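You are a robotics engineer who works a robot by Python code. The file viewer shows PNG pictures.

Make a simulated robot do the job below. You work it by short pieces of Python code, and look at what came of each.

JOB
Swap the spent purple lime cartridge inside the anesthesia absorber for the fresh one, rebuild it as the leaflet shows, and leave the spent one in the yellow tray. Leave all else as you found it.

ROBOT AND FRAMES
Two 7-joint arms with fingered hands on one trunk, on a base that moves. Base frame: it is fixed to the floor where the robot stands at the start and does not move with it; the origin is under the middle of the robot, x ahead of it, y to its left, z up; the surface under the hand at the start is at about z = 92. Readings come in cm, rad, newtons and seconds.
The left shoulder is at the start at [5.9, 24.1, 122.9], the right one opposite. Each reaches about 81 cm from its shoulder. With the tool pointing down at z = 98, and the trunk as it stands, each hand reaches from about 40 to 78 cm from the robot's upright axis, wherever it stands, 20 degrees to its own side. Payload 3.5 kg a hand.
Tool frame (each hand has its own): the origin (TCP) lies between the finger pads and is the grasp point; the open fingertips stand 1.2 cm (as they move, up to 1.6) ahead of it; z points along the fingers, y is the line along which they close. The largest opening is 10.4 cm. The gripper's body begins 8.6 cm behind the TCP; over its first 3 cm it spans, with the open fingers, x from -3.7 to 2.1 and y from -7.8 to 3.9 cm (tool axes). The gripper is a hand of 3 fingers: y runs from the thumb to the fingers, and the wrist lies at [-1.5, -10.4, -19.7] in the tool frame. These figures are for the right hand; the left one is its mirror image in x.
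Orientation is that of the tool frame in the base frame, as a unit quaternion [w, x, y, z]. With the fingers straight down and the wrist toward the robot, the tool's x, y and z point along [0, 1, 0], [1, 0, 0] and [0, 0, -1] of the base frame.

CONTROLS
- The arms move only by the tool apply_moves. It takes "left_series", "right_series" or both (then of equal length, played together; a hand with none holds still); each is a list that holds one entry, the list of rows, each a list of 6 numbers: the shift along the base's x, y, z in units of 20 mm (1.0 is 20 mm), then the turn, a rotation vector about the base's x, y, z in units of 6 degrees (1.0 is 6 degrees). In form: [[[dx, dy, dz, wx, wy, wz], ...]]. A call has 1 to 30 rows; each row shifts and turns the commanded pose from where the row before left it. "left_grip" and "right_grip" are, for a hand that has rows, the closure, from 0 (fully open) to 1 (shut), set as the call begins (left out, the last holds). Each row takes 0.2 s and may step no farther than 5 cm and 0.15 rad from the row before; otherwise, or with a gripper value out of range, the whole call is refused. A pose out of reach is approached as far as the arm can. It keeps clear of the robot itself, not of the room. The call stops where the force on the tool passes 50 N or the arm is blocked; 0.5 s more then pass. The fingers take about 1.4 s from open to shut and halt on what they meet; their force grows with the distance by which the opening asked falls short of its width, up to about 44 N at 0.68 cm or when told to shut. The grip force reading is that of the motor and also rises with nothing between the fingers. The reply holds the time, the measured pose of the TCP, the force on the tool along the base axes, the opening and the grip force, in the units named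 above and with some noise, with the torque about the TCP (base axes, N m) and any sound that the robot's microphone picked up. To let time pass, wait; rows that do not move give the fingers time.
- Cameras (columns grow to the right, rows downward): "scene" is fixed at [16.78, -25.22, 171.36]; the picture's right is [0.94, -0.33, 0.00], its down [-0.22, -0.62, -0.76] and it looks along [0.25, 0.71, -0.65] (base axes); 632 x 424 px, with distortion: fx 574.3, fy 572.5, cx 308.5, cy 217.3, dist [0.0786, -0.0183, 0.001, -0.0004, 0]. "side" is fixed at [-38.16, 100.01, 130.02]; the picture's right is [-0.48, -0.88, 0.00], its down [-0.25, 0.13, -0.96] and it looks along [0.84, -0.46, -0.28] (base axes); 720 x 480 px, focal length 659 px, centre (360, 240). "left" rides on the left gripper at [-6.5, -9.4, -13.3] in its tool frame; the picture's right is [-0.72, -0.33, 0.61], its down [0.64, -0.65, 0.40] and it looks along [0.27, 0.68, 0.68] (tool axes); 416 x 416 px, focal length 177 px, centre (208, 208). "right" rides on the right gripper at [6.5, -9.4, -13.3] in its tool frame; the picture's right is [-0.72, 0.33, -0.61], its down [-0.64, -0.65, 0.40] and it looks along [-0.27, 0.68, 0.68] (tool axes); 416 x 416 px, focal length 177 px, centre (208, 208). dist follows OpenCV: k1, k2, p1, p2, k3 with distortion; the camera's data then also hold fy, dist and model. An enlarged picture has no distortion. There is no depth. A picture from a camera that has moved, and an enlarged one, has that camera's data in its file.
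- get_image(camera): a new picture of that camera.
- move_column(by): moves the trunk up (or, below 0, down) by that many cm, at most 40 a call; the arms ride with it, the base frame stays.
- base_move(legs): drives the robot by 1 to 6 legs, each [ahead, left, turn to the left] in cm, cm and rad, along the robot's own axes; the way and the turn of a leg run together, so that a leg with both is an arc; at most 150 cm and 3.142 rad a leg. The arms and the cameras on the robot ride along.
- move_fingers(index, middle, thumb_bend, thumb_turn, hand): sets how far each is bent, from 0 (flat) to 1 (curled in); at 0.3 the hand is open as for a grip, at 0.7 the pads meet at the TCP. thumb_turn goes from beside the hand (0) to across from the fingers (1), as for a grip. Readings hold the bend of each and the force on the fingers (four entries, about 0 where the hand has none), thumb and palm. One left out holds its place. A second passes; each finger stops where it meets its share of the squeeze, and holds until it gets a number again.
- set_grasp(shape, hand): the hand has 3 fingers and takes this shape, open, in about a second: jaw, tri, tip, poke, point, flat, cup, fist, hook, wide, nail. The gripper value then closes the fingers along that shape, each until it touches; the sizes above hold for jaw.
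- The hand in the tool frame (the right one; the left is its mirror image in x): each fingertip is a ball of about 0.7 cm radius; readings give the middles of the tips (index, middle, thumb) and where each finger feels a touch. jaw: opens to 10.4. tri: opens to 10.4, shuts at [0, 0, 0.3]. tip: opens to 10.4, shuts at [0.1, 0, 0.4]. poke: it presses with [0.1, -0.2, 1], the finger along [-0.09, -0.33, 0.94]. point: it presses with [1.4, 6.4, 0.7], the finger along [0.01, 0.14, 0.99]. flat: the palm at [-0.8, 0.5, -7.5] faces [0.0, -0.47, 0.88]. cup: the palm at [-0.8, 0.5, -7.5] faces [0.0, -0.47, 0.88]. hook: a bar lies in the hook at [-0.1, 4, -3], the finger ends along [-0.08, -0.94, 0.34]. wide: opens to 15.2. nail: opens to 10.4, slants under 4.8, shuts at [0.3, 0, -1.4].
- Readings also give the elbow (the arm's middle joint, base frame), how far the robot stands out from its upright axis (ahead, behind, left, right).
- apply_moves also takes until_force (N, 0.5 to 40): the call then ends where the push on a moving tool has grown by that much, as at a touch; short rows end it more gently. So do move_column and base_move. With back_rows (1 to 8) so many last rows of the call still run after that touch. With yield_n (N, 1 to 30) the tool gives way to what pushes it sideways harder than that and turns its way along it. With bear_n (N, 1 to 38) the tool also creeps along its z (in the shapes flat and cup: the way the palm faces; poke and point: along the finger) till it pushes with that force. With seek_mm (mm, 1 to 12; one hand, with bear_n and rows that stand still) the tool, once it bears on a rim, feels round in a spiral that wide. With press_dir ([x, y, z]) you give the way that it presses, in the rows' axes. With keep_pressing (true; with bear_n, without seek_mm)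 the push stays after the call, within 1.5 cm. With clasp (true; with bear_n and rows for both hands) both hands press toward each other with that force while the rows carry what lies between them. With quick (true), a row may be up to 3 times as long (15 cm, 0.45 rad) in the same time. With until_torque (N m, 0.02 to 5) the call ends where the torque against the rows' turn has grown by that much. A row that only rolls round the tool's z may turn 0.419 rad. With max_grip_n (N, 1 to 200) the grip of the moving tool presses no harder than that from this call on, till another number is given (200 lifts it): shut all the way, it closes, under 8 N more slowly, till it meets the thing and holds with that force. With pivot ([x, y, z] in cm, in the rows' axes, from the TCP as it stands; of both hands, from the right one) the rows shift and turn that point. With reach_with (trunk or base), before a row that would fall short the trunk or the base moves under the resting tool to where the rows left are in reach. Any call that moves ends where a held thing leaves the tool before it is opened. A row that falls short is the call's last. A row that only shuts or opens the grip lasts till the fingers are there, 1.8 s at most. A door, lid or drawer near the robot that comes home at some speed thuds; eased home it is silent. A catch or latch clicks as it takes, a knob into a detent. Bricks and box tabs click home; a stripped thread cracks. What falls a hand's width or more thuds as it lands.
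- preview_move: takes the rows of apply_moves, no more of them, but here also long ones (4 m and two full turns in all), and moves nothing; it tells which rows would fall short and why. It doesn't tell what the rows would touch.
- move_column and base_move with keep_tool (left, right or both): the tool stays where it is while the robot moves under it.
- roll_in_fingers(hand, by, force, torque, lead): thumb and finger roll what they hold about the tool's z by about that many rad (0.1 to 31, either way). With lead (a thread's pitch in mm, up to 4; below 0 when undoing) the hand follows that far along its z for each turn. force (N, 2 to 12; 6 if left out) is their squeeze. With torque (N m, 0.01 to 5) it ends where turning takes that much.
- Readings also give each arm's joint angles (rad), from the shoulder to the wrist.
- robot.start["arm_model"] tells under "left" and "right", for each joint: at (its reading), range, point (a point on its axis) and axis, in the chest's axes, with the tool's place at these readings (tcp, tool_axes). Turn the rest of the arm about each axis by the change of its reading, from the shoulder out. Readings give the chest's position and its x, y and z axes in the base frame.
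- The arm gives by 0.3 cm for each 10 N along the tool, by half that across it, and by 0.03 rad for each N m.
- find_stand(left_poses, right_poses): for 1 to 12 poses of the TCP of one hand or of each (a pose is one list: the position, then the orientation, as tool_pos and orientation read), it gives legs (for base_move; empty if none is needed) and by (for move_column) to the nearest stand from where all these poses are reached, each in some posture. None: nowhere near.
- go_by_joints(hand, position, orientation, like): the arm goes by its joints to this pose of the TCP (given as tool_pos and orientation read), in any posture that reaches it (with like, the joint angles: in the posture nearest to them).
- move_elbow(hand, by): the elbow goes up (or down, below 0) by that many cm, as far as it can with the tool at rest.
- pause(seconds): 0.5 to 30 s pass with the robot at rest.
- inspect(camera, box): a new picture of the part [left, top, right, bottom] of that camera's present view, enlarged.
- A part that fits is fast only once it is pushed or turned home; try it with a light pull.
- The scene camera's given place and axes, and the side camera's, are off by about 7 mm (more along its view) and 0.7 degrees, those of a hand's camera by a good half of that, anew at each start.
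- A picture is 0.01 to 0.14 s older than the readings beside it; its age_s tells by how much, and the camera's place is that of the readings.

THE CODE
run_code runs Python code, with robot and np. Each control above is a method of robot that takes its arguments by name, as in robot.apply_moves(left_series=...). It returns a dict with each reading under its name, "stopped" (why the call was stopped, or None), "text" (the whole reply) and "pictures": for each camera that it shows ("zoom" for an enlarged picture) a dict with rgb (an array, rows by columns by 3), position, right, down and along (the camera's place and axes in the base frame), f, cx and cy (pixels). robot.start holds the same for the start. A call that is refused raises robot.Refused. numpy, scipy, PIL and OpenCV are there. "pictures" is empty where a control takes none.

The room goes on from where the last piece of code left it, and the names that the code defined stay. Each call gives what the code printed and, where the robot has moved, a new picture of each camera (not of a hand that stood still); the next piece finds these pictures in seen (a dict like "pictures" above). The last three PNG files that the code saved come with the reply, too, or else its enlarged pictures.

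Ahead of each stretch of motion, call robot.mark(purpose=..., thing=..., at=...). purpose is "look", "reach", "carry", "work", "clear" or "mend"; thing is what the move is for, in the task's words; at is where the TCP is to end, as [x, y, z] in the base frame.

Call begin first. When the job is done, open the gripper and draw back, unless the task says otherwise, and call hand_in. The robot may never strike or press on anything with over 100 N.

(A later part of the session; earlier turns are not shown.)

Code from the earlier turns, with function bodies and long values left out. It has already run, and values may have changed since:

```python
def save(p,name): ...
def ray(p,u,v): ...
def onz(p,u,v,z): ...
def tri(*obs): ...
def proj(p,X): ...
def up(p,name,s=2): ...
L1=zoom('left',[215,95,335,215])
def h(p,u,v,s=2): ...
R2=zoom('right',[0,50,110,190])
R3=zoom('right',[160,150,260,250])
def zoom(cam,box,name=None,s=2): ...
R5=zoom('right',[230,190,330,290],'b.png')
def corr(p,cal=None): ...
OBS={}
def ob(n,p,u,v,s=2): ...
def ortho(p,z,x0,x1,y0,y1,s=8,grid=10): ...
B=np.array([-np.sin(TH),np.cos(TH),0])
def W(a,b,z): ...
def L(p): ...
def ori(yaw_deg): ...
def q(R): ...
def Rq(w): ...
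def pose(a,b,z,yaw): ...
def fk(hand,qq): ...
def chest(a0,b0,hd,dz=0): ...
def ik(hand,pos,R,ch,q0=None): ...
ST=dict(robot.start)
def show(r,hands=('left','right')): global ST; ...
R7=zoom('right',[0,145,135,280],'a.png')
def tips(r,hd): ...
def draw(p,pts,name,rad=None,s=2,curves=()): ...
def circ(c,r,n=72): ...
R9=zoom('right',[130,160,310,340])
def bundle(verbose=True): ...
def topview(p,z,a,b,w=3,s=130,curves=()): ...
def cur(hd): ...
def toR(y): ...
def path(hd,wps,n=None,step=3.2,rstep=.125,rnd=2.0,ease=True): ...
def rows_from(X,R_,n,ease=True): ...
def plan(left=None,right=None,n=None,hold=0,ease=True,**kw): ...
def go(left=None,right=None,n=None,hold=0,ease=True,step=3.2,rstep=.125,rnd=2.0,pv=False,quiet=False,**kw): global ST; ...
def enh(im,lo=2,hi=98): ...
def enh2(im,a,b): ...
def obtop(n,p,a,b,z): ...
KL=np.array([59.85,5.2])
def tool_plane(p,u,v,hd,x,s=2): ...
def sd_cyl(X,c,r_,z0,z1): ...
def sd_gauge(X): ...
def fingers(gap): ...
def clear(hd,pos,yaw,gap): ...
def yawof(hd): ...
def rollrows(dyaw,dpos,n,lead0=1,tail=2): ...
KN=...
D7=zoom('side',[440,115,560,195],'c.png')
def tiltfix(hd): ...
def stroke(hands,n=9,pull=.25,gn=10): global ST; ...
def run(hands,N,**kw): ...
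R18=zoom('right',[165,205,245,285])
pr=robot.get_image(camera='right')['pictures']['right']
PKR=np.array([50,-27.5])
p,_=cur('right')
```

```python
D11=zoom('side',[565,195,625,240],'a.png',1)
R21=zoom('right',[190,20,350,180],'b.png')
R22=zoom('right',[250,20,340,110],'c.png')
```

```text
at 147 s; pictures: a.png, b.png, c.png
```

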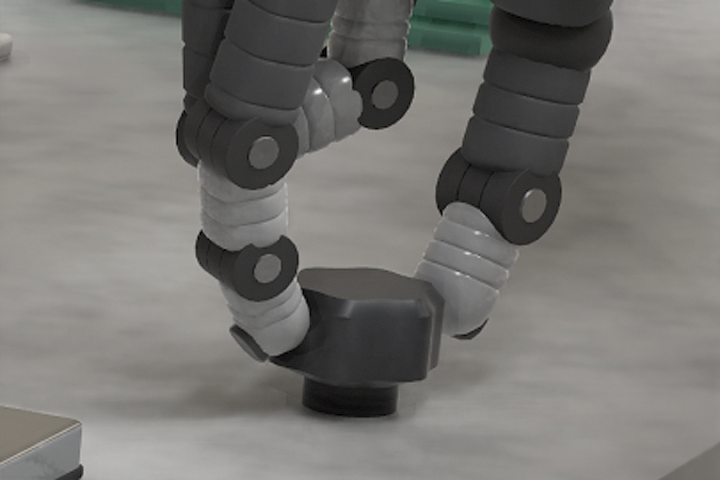

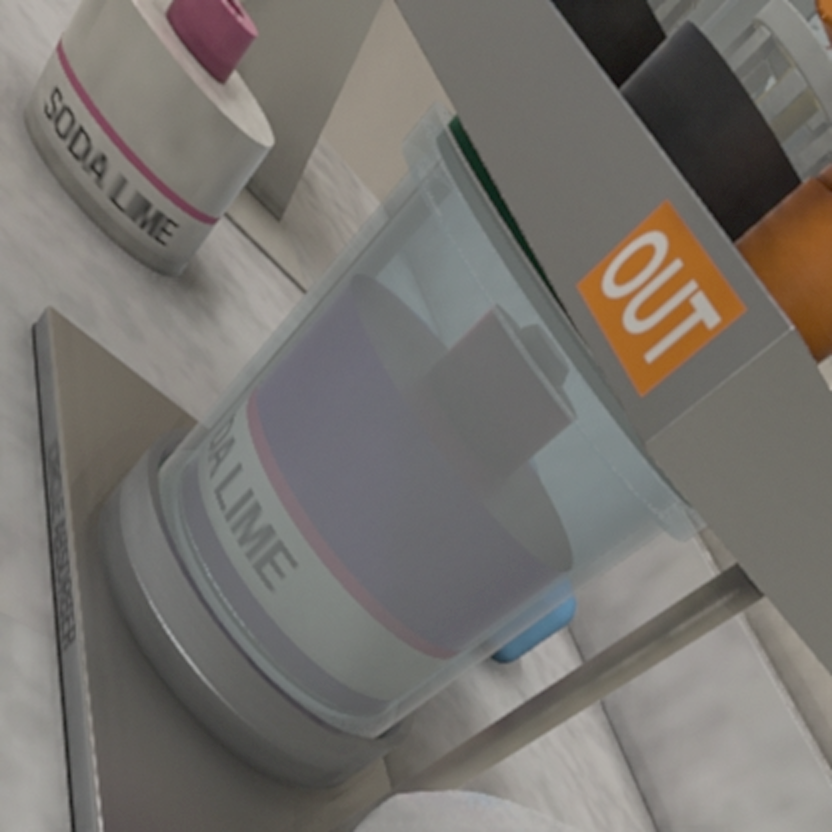

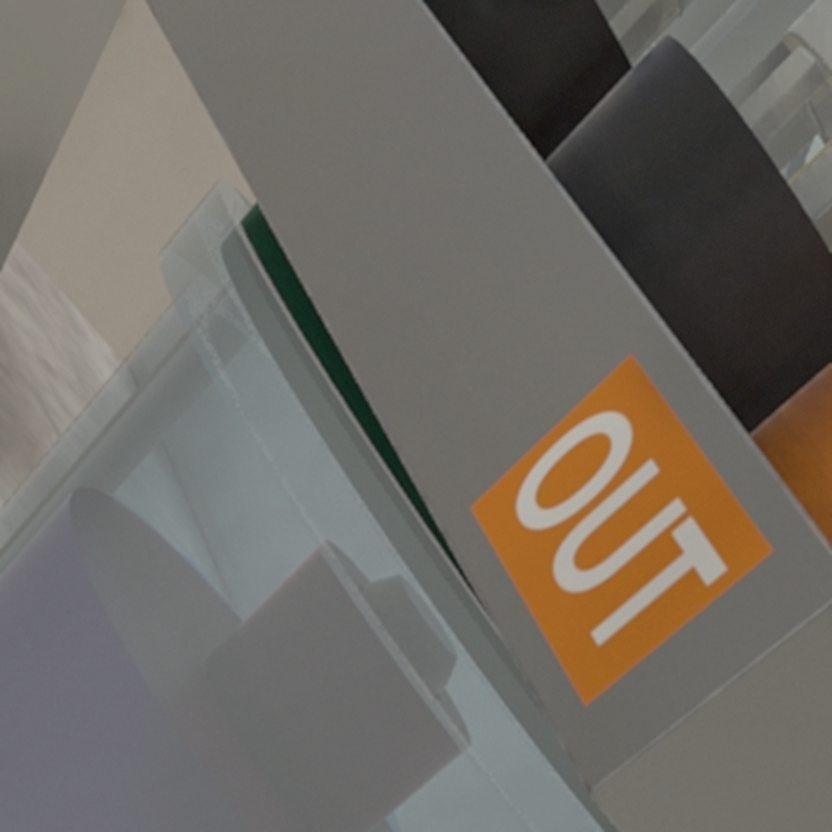

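```python
robot.mark(purpose='clear',thing='right black knob',at=list(map(float,W(57,-26,118))))
p,_=cur('right'); PKR_tcp=p.copy()
s=plan(right=[(p[0],p[1],p[2]+6,60),(57,-26,118,85)],step=3.4,rnd=2)
s['right_series'][0].insert(0,[0.]*6)
r=robot.apply_moves(right_grip=.55,**s); show(r,['right'])
D12=zoom('side',[565,195,625,240],'a.png',1)
robot.mark(purpose='work',thing='left black knob (unscrew)',at=list(map(float,W(*KL,111.7))))
run(['left'],18,n=7)
D8=zoom('side',[440,115,560,195],'c.png')
```

```text
t 150.4 stopped: None
right L [ 56.82 -26.12 118.15] yaw 85.0 z [-0.003, 0.005, -1.0] F [-0.35 -0.08 -0.6 ] M [-0.01  0.04 -0.04] gap 4.63 gf 0.1 ff [0.0, 0.0, 0.0, 0.0, 0.0, 0.1]
   tips [[-0.1, 3.06, 0.46], [-0.84, -0.41, -4.71], [-0.04, -3.09, 0.24]] q [1.96, 0.91, -1.42, 1.93, 2.05, -1.22, -0.29]
  | right joints allow a turn about the tool's z of: [3.665, -2.618]
left turn n=1.61 [ 59.68   5.12 111.73] zt 111.51 yaw -52.0 tilt [0.001, -0.01] Fm [ 1.15 -2.68 -2.5 ] Mz -0.08 gap 2.73 gf 10.3 t 152.7 
left back n=1.61 [ 59.82   5.22 111.46] zt 111.51 yaw -142.3 tilt [-0.005, -0.006] Fm [-0.39  0.   -0.22] Mz -0.02 gap 3.88 gf 0.1 t 156.6 
left turn n=1.86 [ 59.68   4.96 111.62] zt 111.54 yaw -51.9 tilt [-0.01, -0.003] Fm [ 0.35 -3.88 -2.73] Mz -0.02 gap 2.54 gf 10.2 t 158.7 
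left back n=1.86 [ 59.79   5.16 111.72] zt 111.54 yaw -141.9 tilt [-0.001, 0.006] Fm [ 0.17  0.46 -0.11] Mz 0.01 gap 3.88 gf 0.0 t 162.6 
left turn n=2.11 [ 59.67   5.03 111.55] zt 111.57 yaw -52.1 tilt [-0.01, -0.003] Fm [-1.72 -3.57 -2.41] Mz -0.05 gap 2.32 gf 10.1 t 164.7 
left back n=2.11 [ 59.63   5.2  111.47] zt 111.57 yaw -141.7 tilt [0.002, -0.004] Fm [-0.44  0.09 -0.11] Mz -0.01 gap 4.02 gf 0.1 t 168.1 
left turn n=2.36 [ 59.96   5.15 111.79] zt 111.60 yaw -52.0 tilt [-0.0, 0.002] Fm [-0.45  0.19 -1.71] Mz -0.03 gap 2.47 gf 10.2 t 170.4 
left back n=2.36 [ 59.92   5.14 111.82] zt 111.60 yaw -142.3 tilt [-0.002, 0.007] Fm [-0.03  0.16 -0.33] Mz -0.01 gap 3.96 gf 0.0 t 173.6 
left turn n=2.61 [ 59.99   5.15 111.57] zt 111.63 yaw -52.2 tilt [0.005, -0.005] Fm [-0.59 -1.68 -3.04] Mz -0.04 gap 2.54 gf 10.0 t 175.9 
left back n=2.61 [ 59.92   5.25 111.5 ] zt 111.63 yaw -141.6 tilt [0.004, -0.001] Fm [-0.12  0.11  0.36] Mz 0.00 gap 3.65 gf 0.0 t 179.2 
left turn n=2.86 [ 59.65   5.16 111.79] zt 111.66 yaw -52.0 tilt [0.001, -0.006] Fm [ 0.8  -3.35 -3.04] Mz -0.03 gap 2.4 gf 10.0 t 181.6 
left back n=2.86 [ 59.78   5.32 111.73] zt 111.66 yaw -142.1 tilt [-0.004, 0.001] Fm [ 0.33  0.4  -0.06] Mz -0.02 gap 3.9 gf 0.0 t 185.1 
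left turn n=3.11 [ 59.92   5.15 111.88] zt 111.69 yaw -52.2 tilt [0.004, 0.003] Fm [ 0.    1.15 -3.72] Mz -0.02 gap 2.58 gf 9.6 t 187.3 
left back n=3.11 [ 59.77   5.08 111.62] zt 111.69 yaw -142.1 tilt [-0.004, -0.002] Fm [-0.17  0.12 -0.21] Mz -0.01 gap 3.73 gf 0.1 t 191.2 
left turn n=3.36 [ 59.98   5.09 111.92] zt 111.73 yaw -51.9 tilt [0.002, 0.0] Fm [-0.6  -1.39 -5.18] Mz 0.00 gap 2.4 gf 10.2 t 193.4 
left back n=3.36 [ 59.9    5.19 111.73] zt 111.73 yaw -141.9 tilt [0.001, -0.006] Fm [0.11 0.15 0.02] Mz -0.03 gap 3.8 gf 0.0 t 197.4 
left turn n=3.61 [ 59.99   5.12 111.91] zt 111.76 yaw -52.0 tilt [-0.008, 0.001] Fm [ 0.64 -0.89 -3.24] Mz -0.01 gap 2.54 gf 9.6 t 199.5 
left back n=3.61 [ 59.86   5.2  111.88] zt 111.76 yaw -142.1 tilt [0.002, -0.001] Fm [ 0.09  0.67 -0.07] Mz -0.01 gap 3.89 gf 0.1 t 202.6
at 203 s; pictures: scene, right, side, a.png, c.png
```

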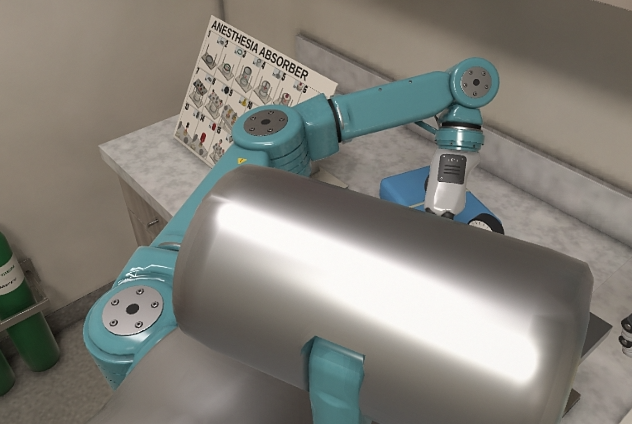

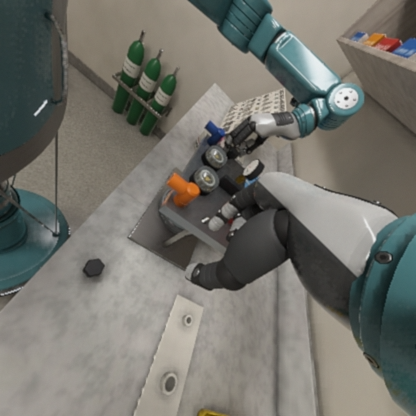

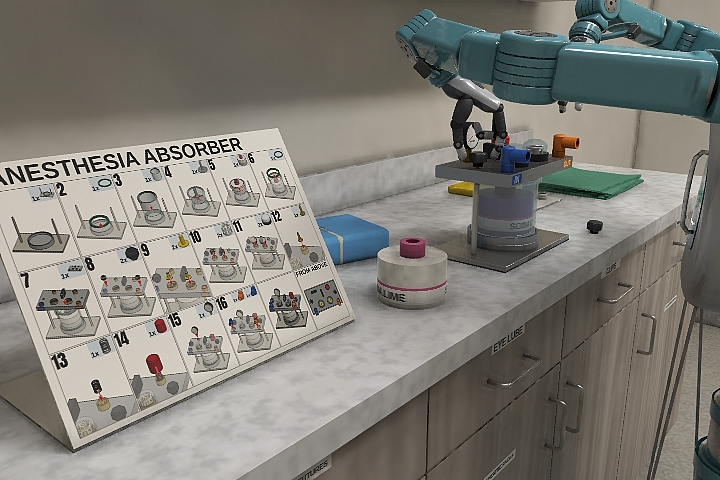

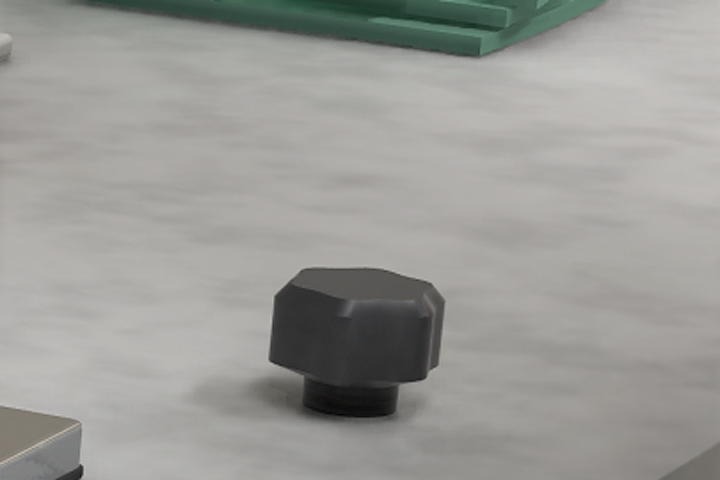

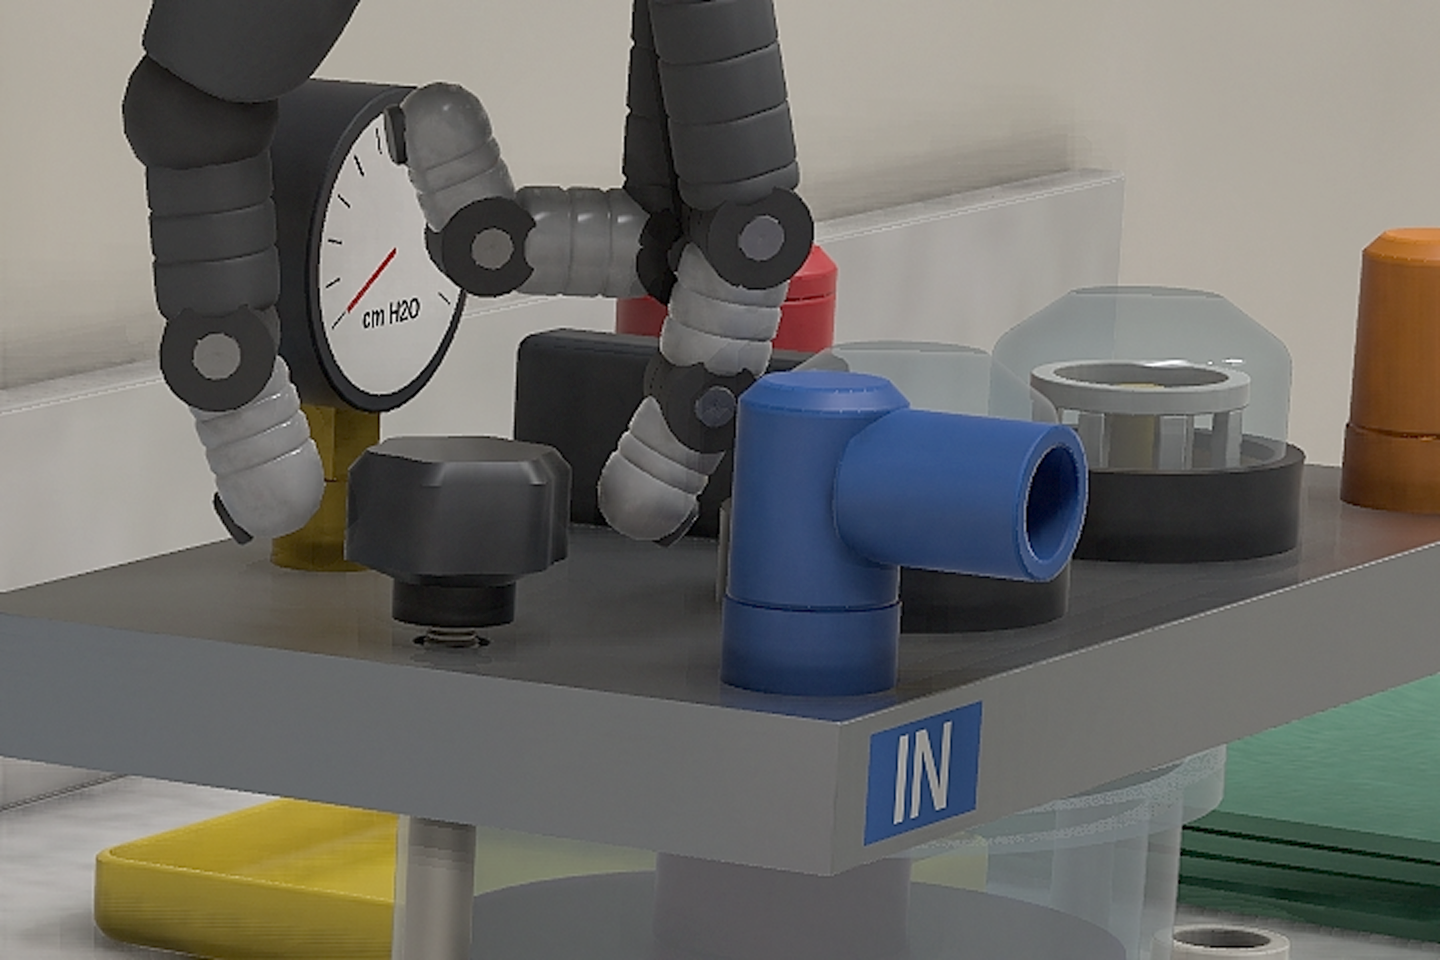

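```python
PITCH=.10; KN['left']['z']=111.66
run(['left'],13,n=7)
D8=zoom('side',[440,115,560,195],'c.png')
```

```text
left turn n=3.86 [ 59.86   5.15 111.9 ] zt 111.69 yaw -52.0 tilt [-0.008, -0.001] Fm [ 0.25 -2.25 -1.75] Mz -0.07 gap 2.79 gf 9.8 t 204.7 
left back n=3.86 [ 59.88   5.18 111.84] zt 111.69 yaw -142.3 tilt [0.004, 0.005] Fm [-0.16  0.27 -0.16] Mz -0.02 gap 3.74 gf 0.0 t 207.8 
left turn n=4.11 [ 59.9    5.23 111.69] zt 111.71 yaw -51.4 tilt [-0.001, -0.004] Fm [-1.07 -2.19 -3.47] Mz -0.04 gap 2.45 gf 10.2 t 210.0 
left back n=4.11 [ 59.79   5.26 111.63] zt 111.71 yaw -142.4 tilt [-0.004, -0.002] Fm [ 0.15 -0.22  0.14] Mz 0.00 gap 3.74 gf 0.1 t 213.4 
left turn n=4.36 [ 59.97   5.11 111.74] zt 111.74 yaw -51.7 tilt [-0.002, -0.002] Fm [ 0.66 -0.95 -1.25] Mz -0.03 gap 2.48 gf 9.8 t 215.6 
left back n=4.36 [ 59.84   5.21 111.54] zt 111.74 yaw -142.2 tilt [0.001, 0.004] Fm [0.13 0.15 0.26] Mz -0.02 gap 3.77 gf 0.0 t 218.9 
left turn n=4.61 [ 59.84   5.09 112.01] zt 111.76 yaw -51.7 tilt [-0.002, 0.002] Fm [-0.38 -2.03 -1.38] Mz -0.03 gap 2.7 gf 9.6 t 221.0 
left back n=4.61 [ 59.84   5.15 111.99] zt 111.76 yaw -142.2 tilt [0.003, -0.002] Fm [0.06 0.15 0.26] Mz 0.04 gap 4.05 gf 0.1 t 224.1 
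left turn n=4.86 [ 60.02   5.33 111.91] zt 111.79 yaw -52.0 tilt [0.002, 0.002] Fm [-0.47  0.47 -0.24] Mz -0.04 gap 2.79 gf 10.2 t 226.3 
weak pull / stop
at 226 s; pictures: scene, left, side, c.png
```

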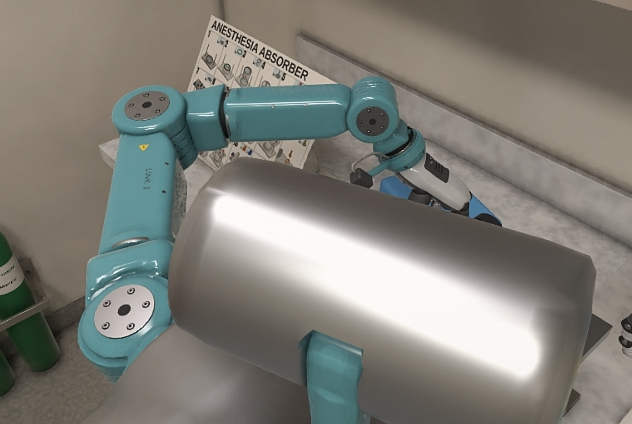

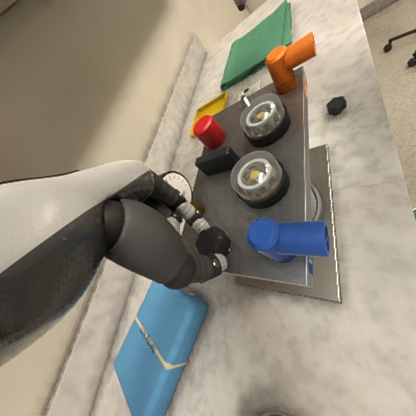

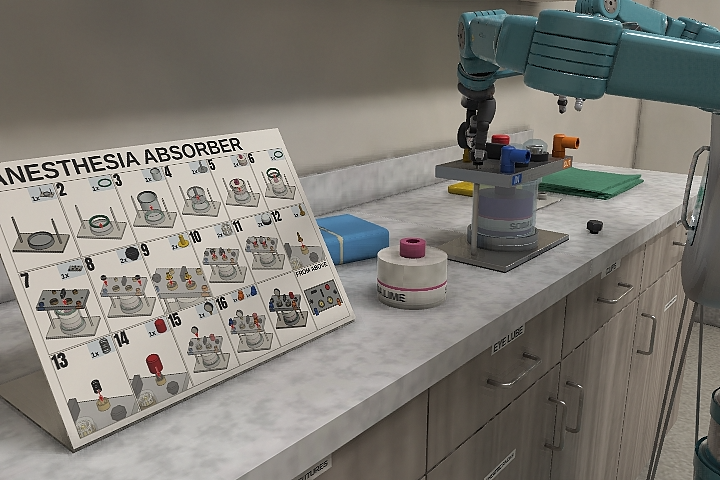

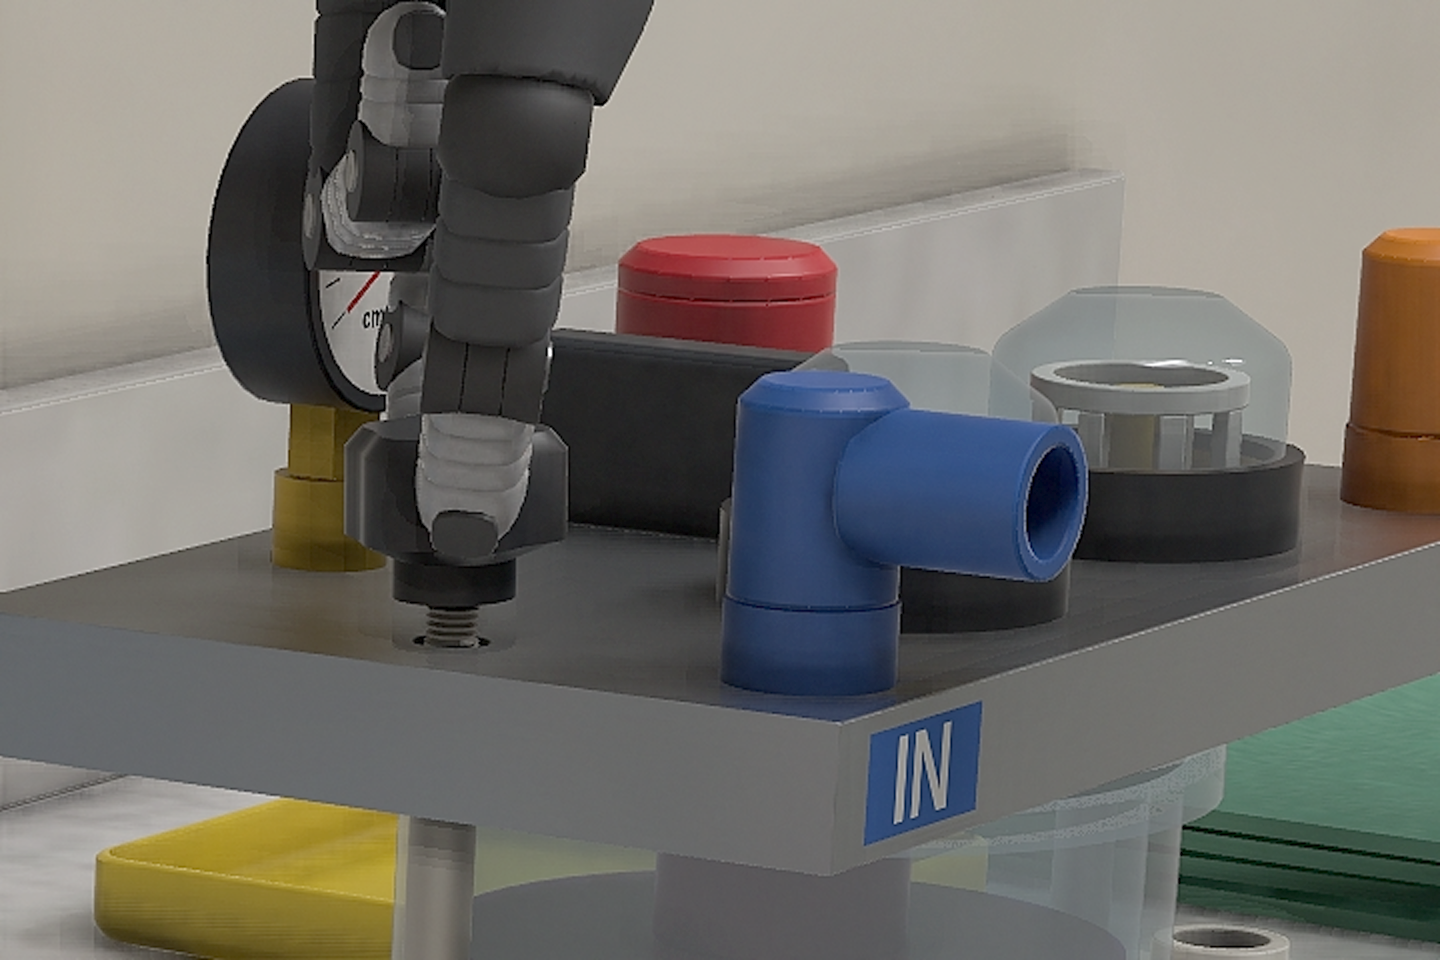

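```python
p,_=cur('left')
PKL=np.array([49.3,15.5])
robot.mark(purpose='carry',thing='left black knob to the counter',at=list(map(float,W(*PKL,94.2))))
r=go(left=[(p[0],p[1],p[2]+3.2)],n=4,until_force=4)
L15=zoom('left',[165,130,325,290])
D13=zoom('side',[440,115,560,195],'c.png')
def ona(p,u,v,b,s=2):
    o,d=ray(corr(p),(u+.5)/s-.5,(v+.5)/s-.5); return L(o+d*(b-o@B)/(d@B))
print(ona(D8,850,362,-5.0),ona(D7,520,337,-5.0),ona(D7,515,460,-5.0))
save(np.hstack([topview(p_,112.0,62.3,-5.7,4,55) for p_ in (R7,R2,L1)]),'a.png')
up(L15,'b.png')
```

```text
t 228.1 stopped: None
left L [ 59.87   5.26 115.28] yaw -52.0 z [0.002, 0.002, -1.0] F [1.04 0.45 0.5 ] M [-0.02 -0.   -0.02] gap 2.76 gf 10.1 ff [8.9, 0.0, 0.0, 0.1, 8.9, 0.0]
   tips [[-0.03, 2.08, 0.26], [0.97, -0.2, -5.89], [-0.03, -2.0, 0.27]] q [1.92, 0.95, -1.58, 1.83, 1.86, -1.09, -0.15]
  | left joints allow a turn about the tool's z of: [2.443, -3.491]
[ 58.99  -5.   112.23] [ 64.85  -5.   112.08] [ 64.83  -5.   110.1 ]
at 228 s; pictures: scene, left, side, c.png, a.png, b.png
```

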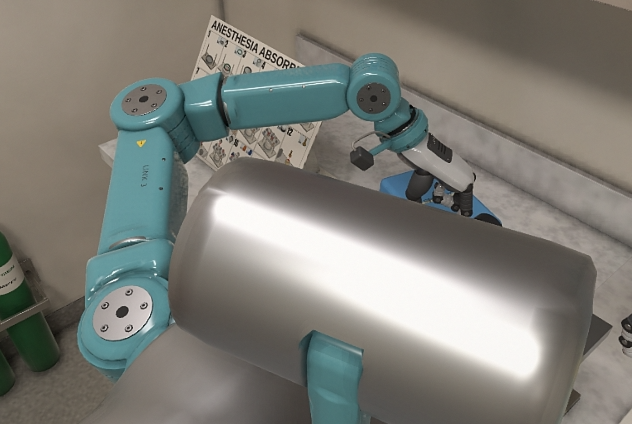

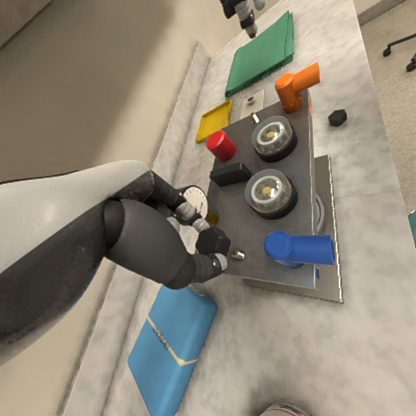

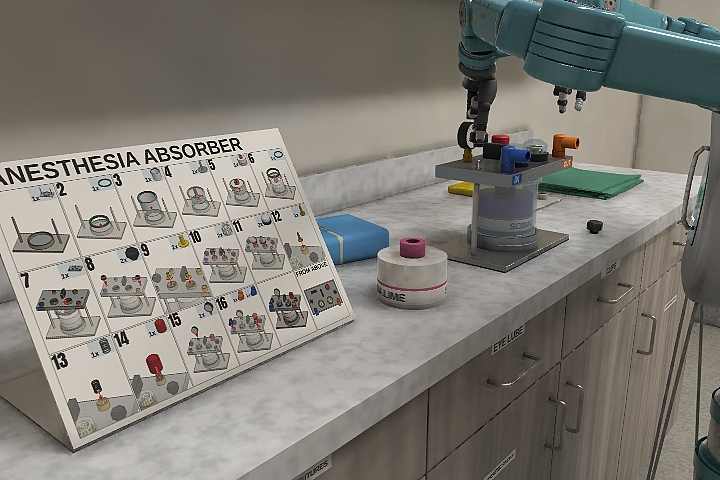

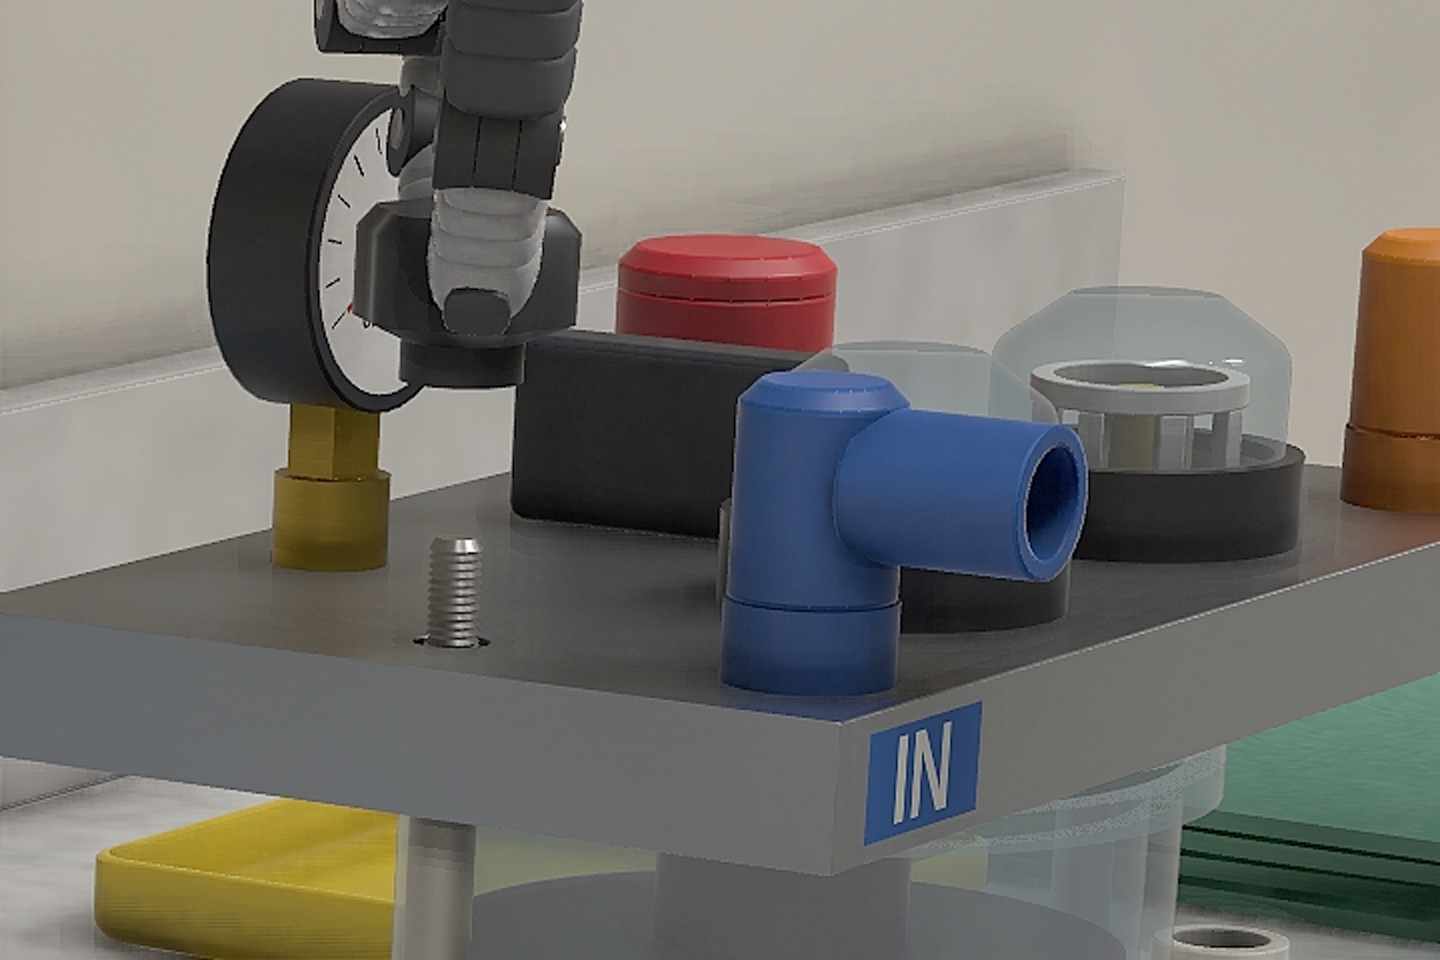

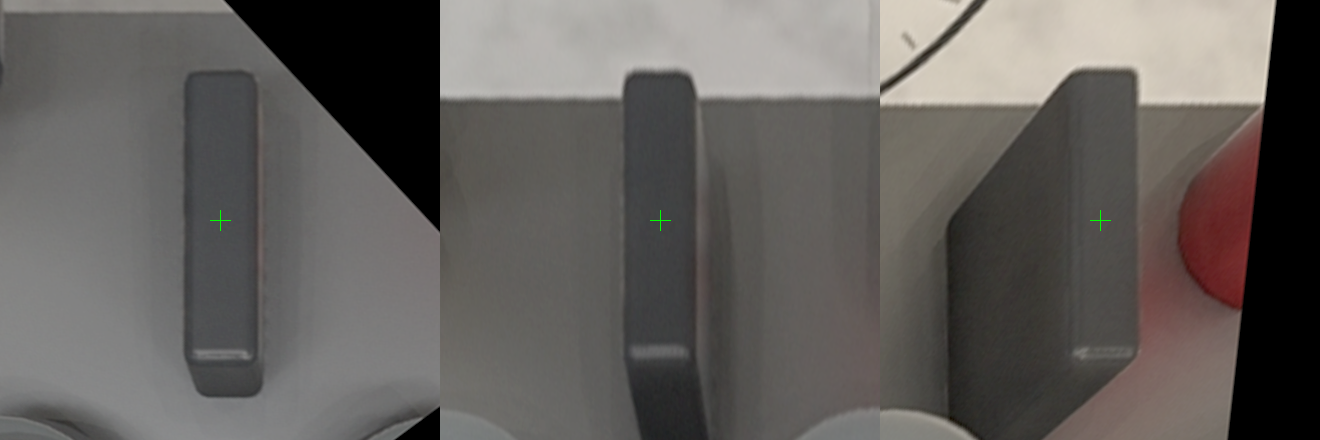

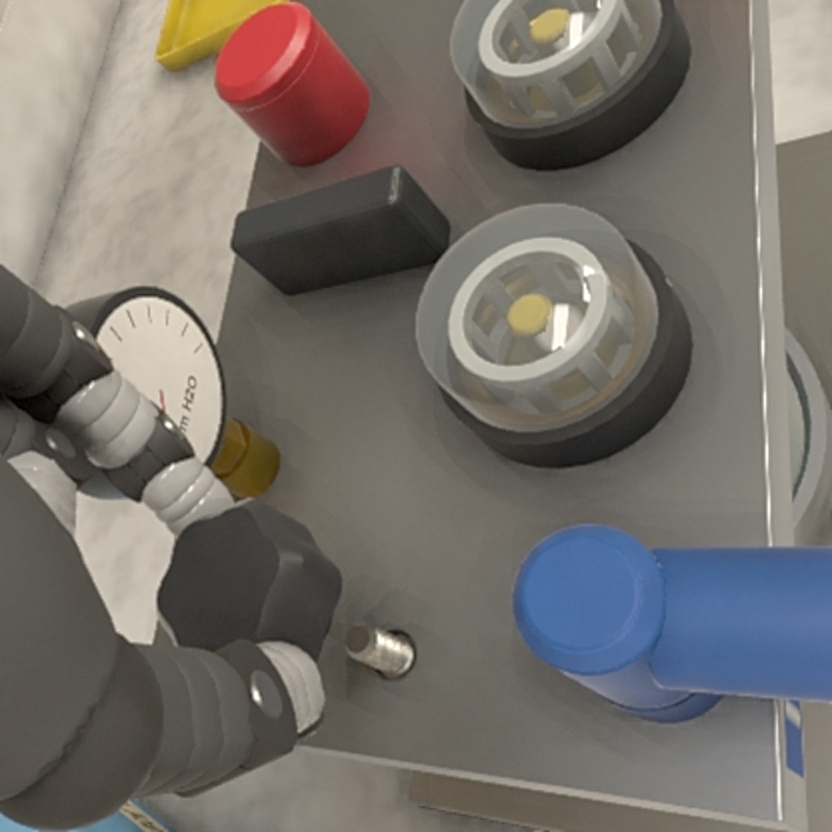

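```python
ob('studL',D13,456,541);ob('studL',L15,358,637)
print('studL',L(tri(*[(corr(p),u,v) for p,u,v in OBS['studL']])[0]))
show(robot.set_grasp(shape='jaw',hand='right'),['right'])
TAB=np.array([61.05,-5.72])
robot.mark(purpose='carry',thing='left black knob to the counter (right hand reaches the head tab)',at=list(map(float,W(*PKL,94.25))))
r=go(left=[(56.5,14,114.8,-52),(*PKL,102,-52),(*PKL,95.0,-52)],right=[(60.6,-12,118,90),(*TAB,116.5,90),(*TAB,111.0,90)],step=2.8,rnd=2,right_grip=.63)
r=go(left=[(*PKL,93.7,-52)],n=5,ease=False,until_force=1.5)
D14=zoom('side',[440,115,560,195],'a.png')
R23=zoom('right',[140,180,270,310],'b.png')
D15=zoom('side',[440,230,560,310],'c.png',1)
```

```text
studL [ 60.04   5.05 110.65]
t 229.0 stopped: None
right L [ 56.91 -26.07 117.96] yaw 84.9 z [-0.001, 0.002, -1.0] F [0.26 0.65 0.1 ] M [ 0.   -0.02  0.04] gap 9.71 gf 0.1 ff [0.0, 0.0, 0.1, 0.0, 0.0, 0.1]
   tips [[0.64, 5.41, 0.42], [-1.11, 5.37, 0.53], [0.02, -5.97, 0.24]] q [1.94, 0.92, -1.48, 1.94, 2.04, -1.17, -0.31]
t 232.2 stopped: None
left L [49.49 15.57 94.92] yaw -52.0 z [-0.006, -0.001, -1.0] F [-0.38  0.68 -0.7 ] M [-0.02  0.01  0.01] gap 2.77 gf 10.0 ff [8.8, 0.0, 0.0, 0.0, 8.8, 0.1]
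   tips [[-0.03, 2.08, 0.26], [0.97, -0.2, -5.89], [-0.03, -2.0, 0.27]] q [1.51, 1.42, -1.75, 2.09, 1.7, -0.7, -0.52]
right L [ 61.3   -5.74 111.04] yaw 89.9 z [0.005, -0.005, -1.0] F [ 0.24 -0.2   0.3 ] M [-0.01  0.01  0.01] gap 3.94 gf 0.0 ff [0.0, 0.0, 0.1, 0.0, 0.0, 0.0]
   tips [[0.69, 2.7, 0.38], [-1.08, 2.57, 0.39], [0.02, -2.72, 0.24]] q [1.82, 0.25, -1.57, 1.43, 1.89, -1.01, -0.32]
  | left joints allow a turn about the tool's z of: [3.142, -2.793] / right joints allow a turn about the tool's z of: [2.618, -1.047]
t 233.8 stopped: stopped in row 5 (left hand): the force on the tool changed by as much as was asked; the commanded pose now lies on the row's line, as far along as the tool got
left L [49.27 15.49 94.18] yaw -52.0 z [-0.004, -0.001, -1.0] F [ 0.08 -0.89  0.4 ] M [0.01 0.01 0.03] gap 2.76 gf 10.3 ff [8.9, 0.1, 0.1, 0.0, 8.9, 0.0]
   tips [[-0.03, 2.08, 0.26], [0.97, -0.2, -5.89], [0.1, -1.99, 0.32]] q [1.49, 1.42, -1.75, 2.08, 1.69, -0.68, -0.52]
  | left joints allow a turn about the tool's z of: [3.142, -2.793] / stopped in row 5 (left hand): the force on the tool changed by as much as was asked; the commanded pose now lies on the row's line, as far along as the tool got
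at 234 s; pictures: scene, right, left, side, a.png, b.png, c.png
```

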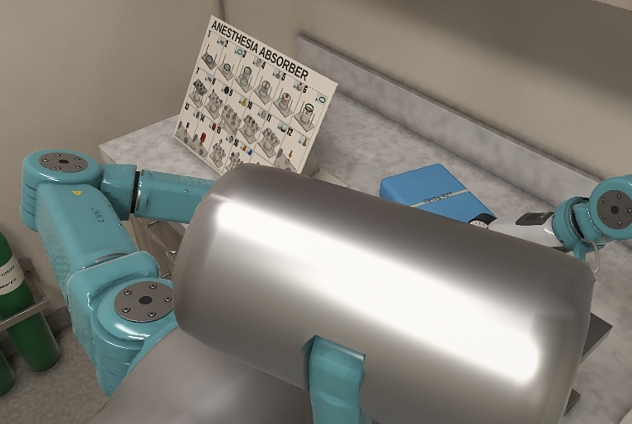

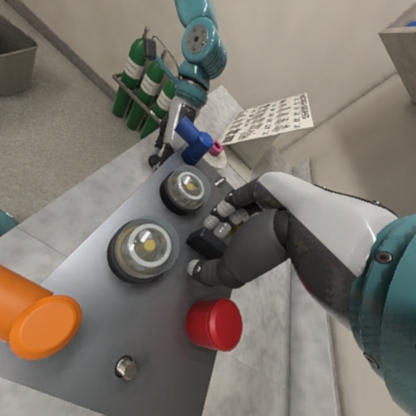

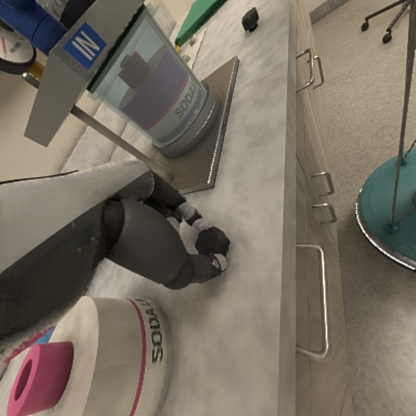

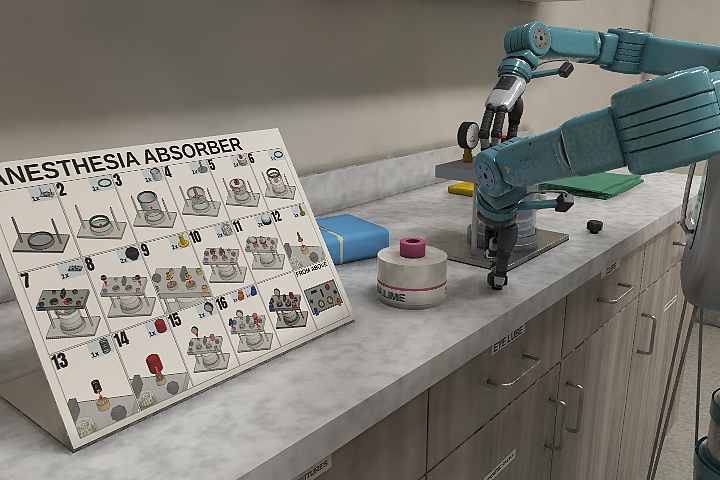

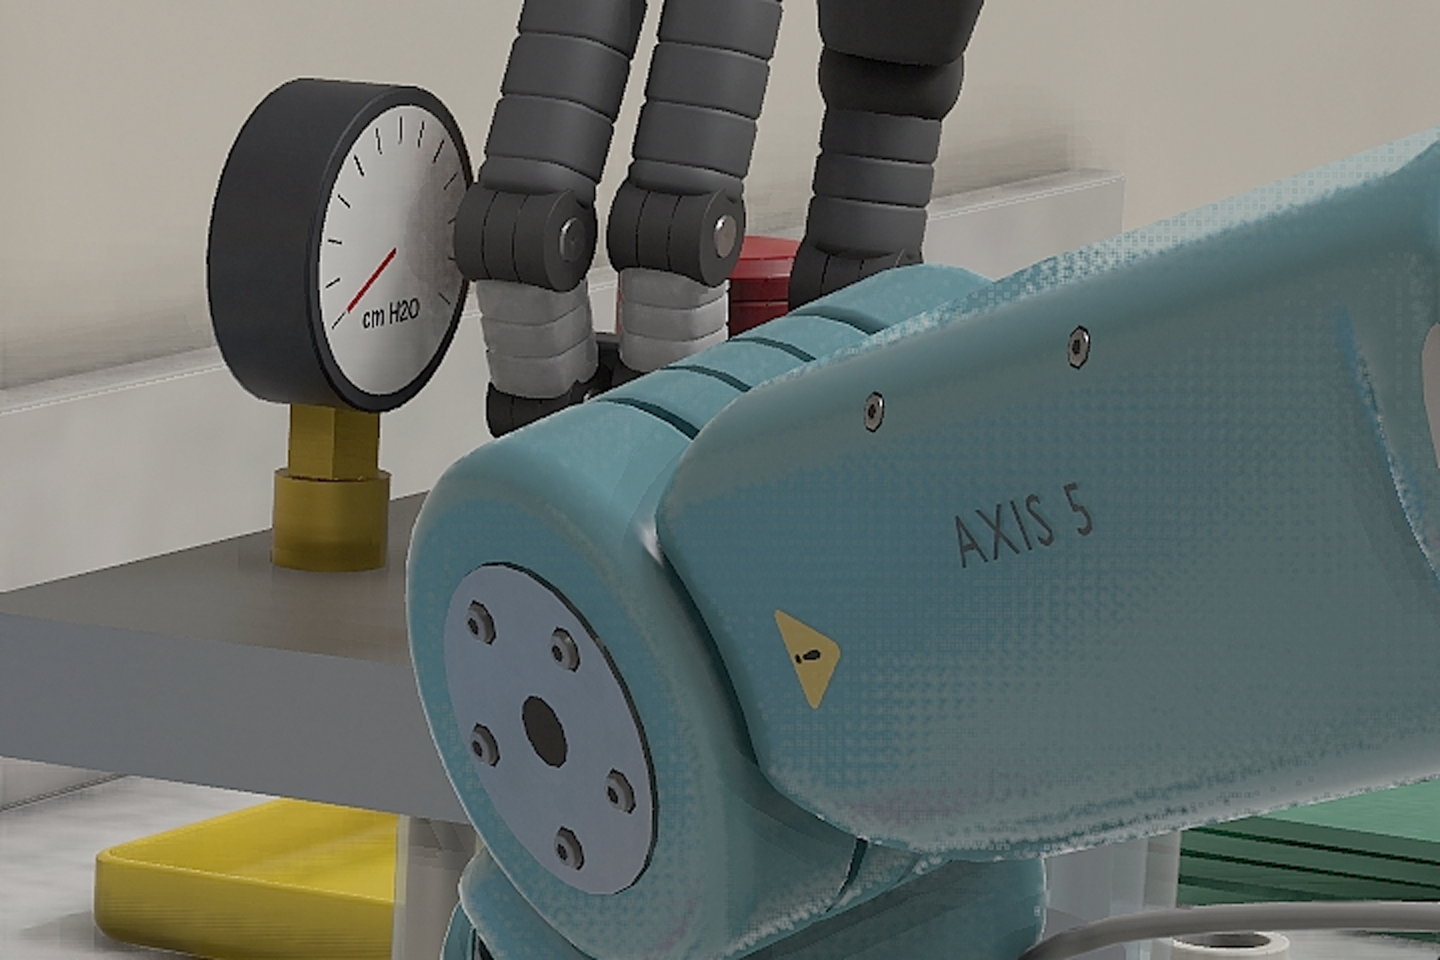

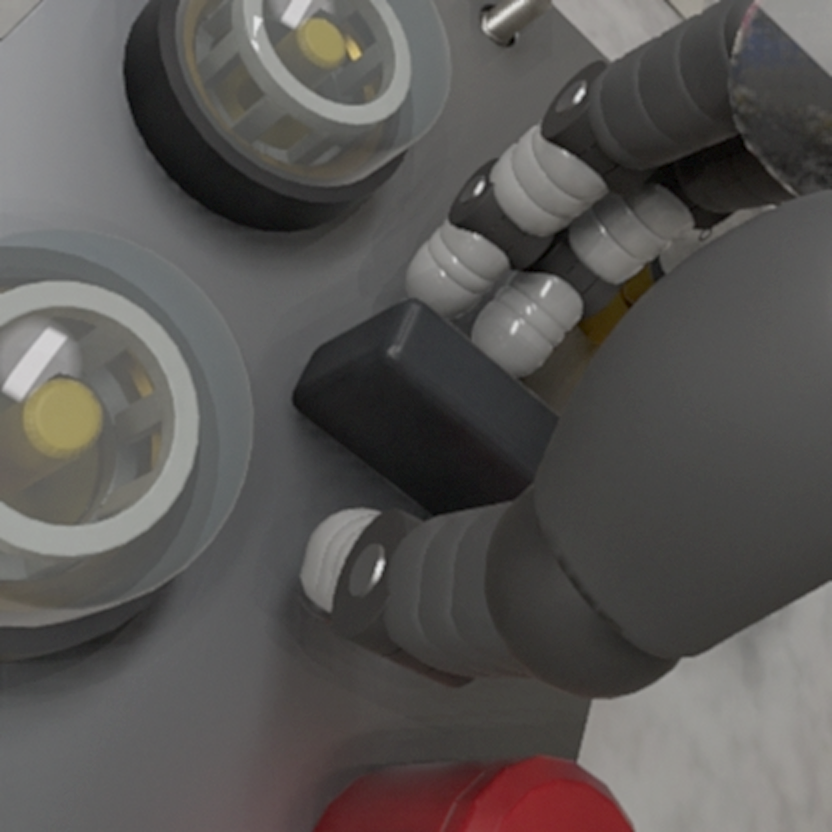

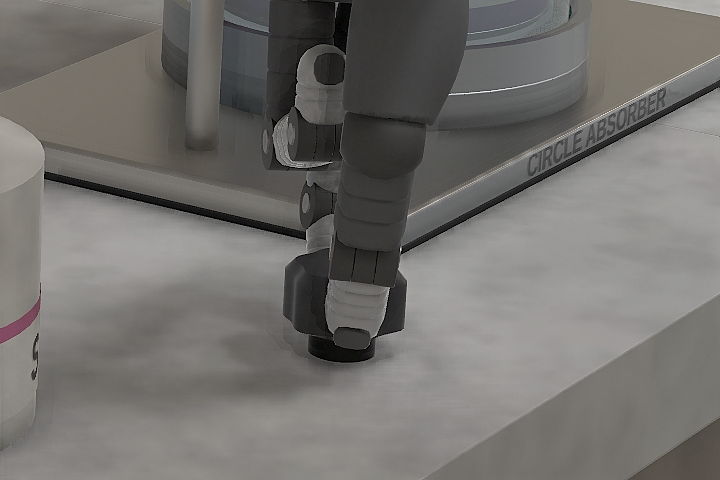

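```python
pL,_=cur('left'); PKL_tcp=pL.copy(); pR,_=cur('right')
robot.mark(purpose='reach',thing='lifting tab of the absorber head (left hand lets go of its knob)',at=list(map(float,W(*TAB,111.0))))
s=plan(left=[(pL[0],pL[1],pL[2]+7,-52),(52.5,19,114,-52)],step=3.2)
s['left_series'][0].insert(0,[0.]*6); n=len(s['left_series'][0])
d=W(*(np.array([61.0,-5.72,110.95])-pR))
s['right_series']=[[[float(x) for x in np.concatenate([d/2,tiltfix('right')*.7])]]+[[0.]*6]*(n-1)]
r=robot.apply_moves(left_grip=.55,right_grip=1,max_grip_n=200,**s); show(r)
print(r['right_touch'],r.get('right_mean force'))
R24=zoom('right',[140,180,270,310],'b.png')
D16=zoom('side',[440,115,560,195],'a.png')
pr0=robot.get_image(camera='right')['pictures']['right'];pr0['cam']='right'
GR0=(np.array(r['right_tool_pos']),Rq(r['right_orientation']))
```

```text
t 236.0 stopped: None
left L [ 52.58  18.97 114.12] yaw -52.2 z [0.006, 0.001, -1.0] F [ 0.2   0.78 -0.6 ] M [-0.   -0.03  0.03] gap 4.7 gf 0.1 ff [0.1, 0.0, 0.1, 0.0, 0.1, 0.0]
   tips [[0.03, 2.99, 0.44], [0.91, -0.35, -4.74], [0.11, -3.13, 0.29]] q [1.78, 1.38, -1.38, 1.91, 1.99, -1.26, -0.49]
right L [ 60.97  -5.82 110.84] yaw 89.8 z [0.006, -0.003, -1.0] F [-1.1  -2.25  0.5 ] M [ 0.1   0.   -0.04] gap 0.95 gf 44.0 ff [26.3, 13.4, 0.1, 0.0, 41.8, 0.0]
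   tips [[0.6, 1.29, 0.24], [-0.97, 1.34, 0.33], [0.05, -0.97, 0.21]] q [1.81, 0.26, -1.58, 1.45, 1.88, -1.0, -0.3]
  | left joints allow a turn about the tool's z of: [2.618, -3.316] / right joints allow a turn about the tool's z of: [2.618, -1.047]
[[0.58, 0.95, 0.34], [-1.02, 0.99, 0.29], [0.06, -0.53, 0.13]] None
at 236 s; pictures: scene, right, left, side, b.png, a.png
```

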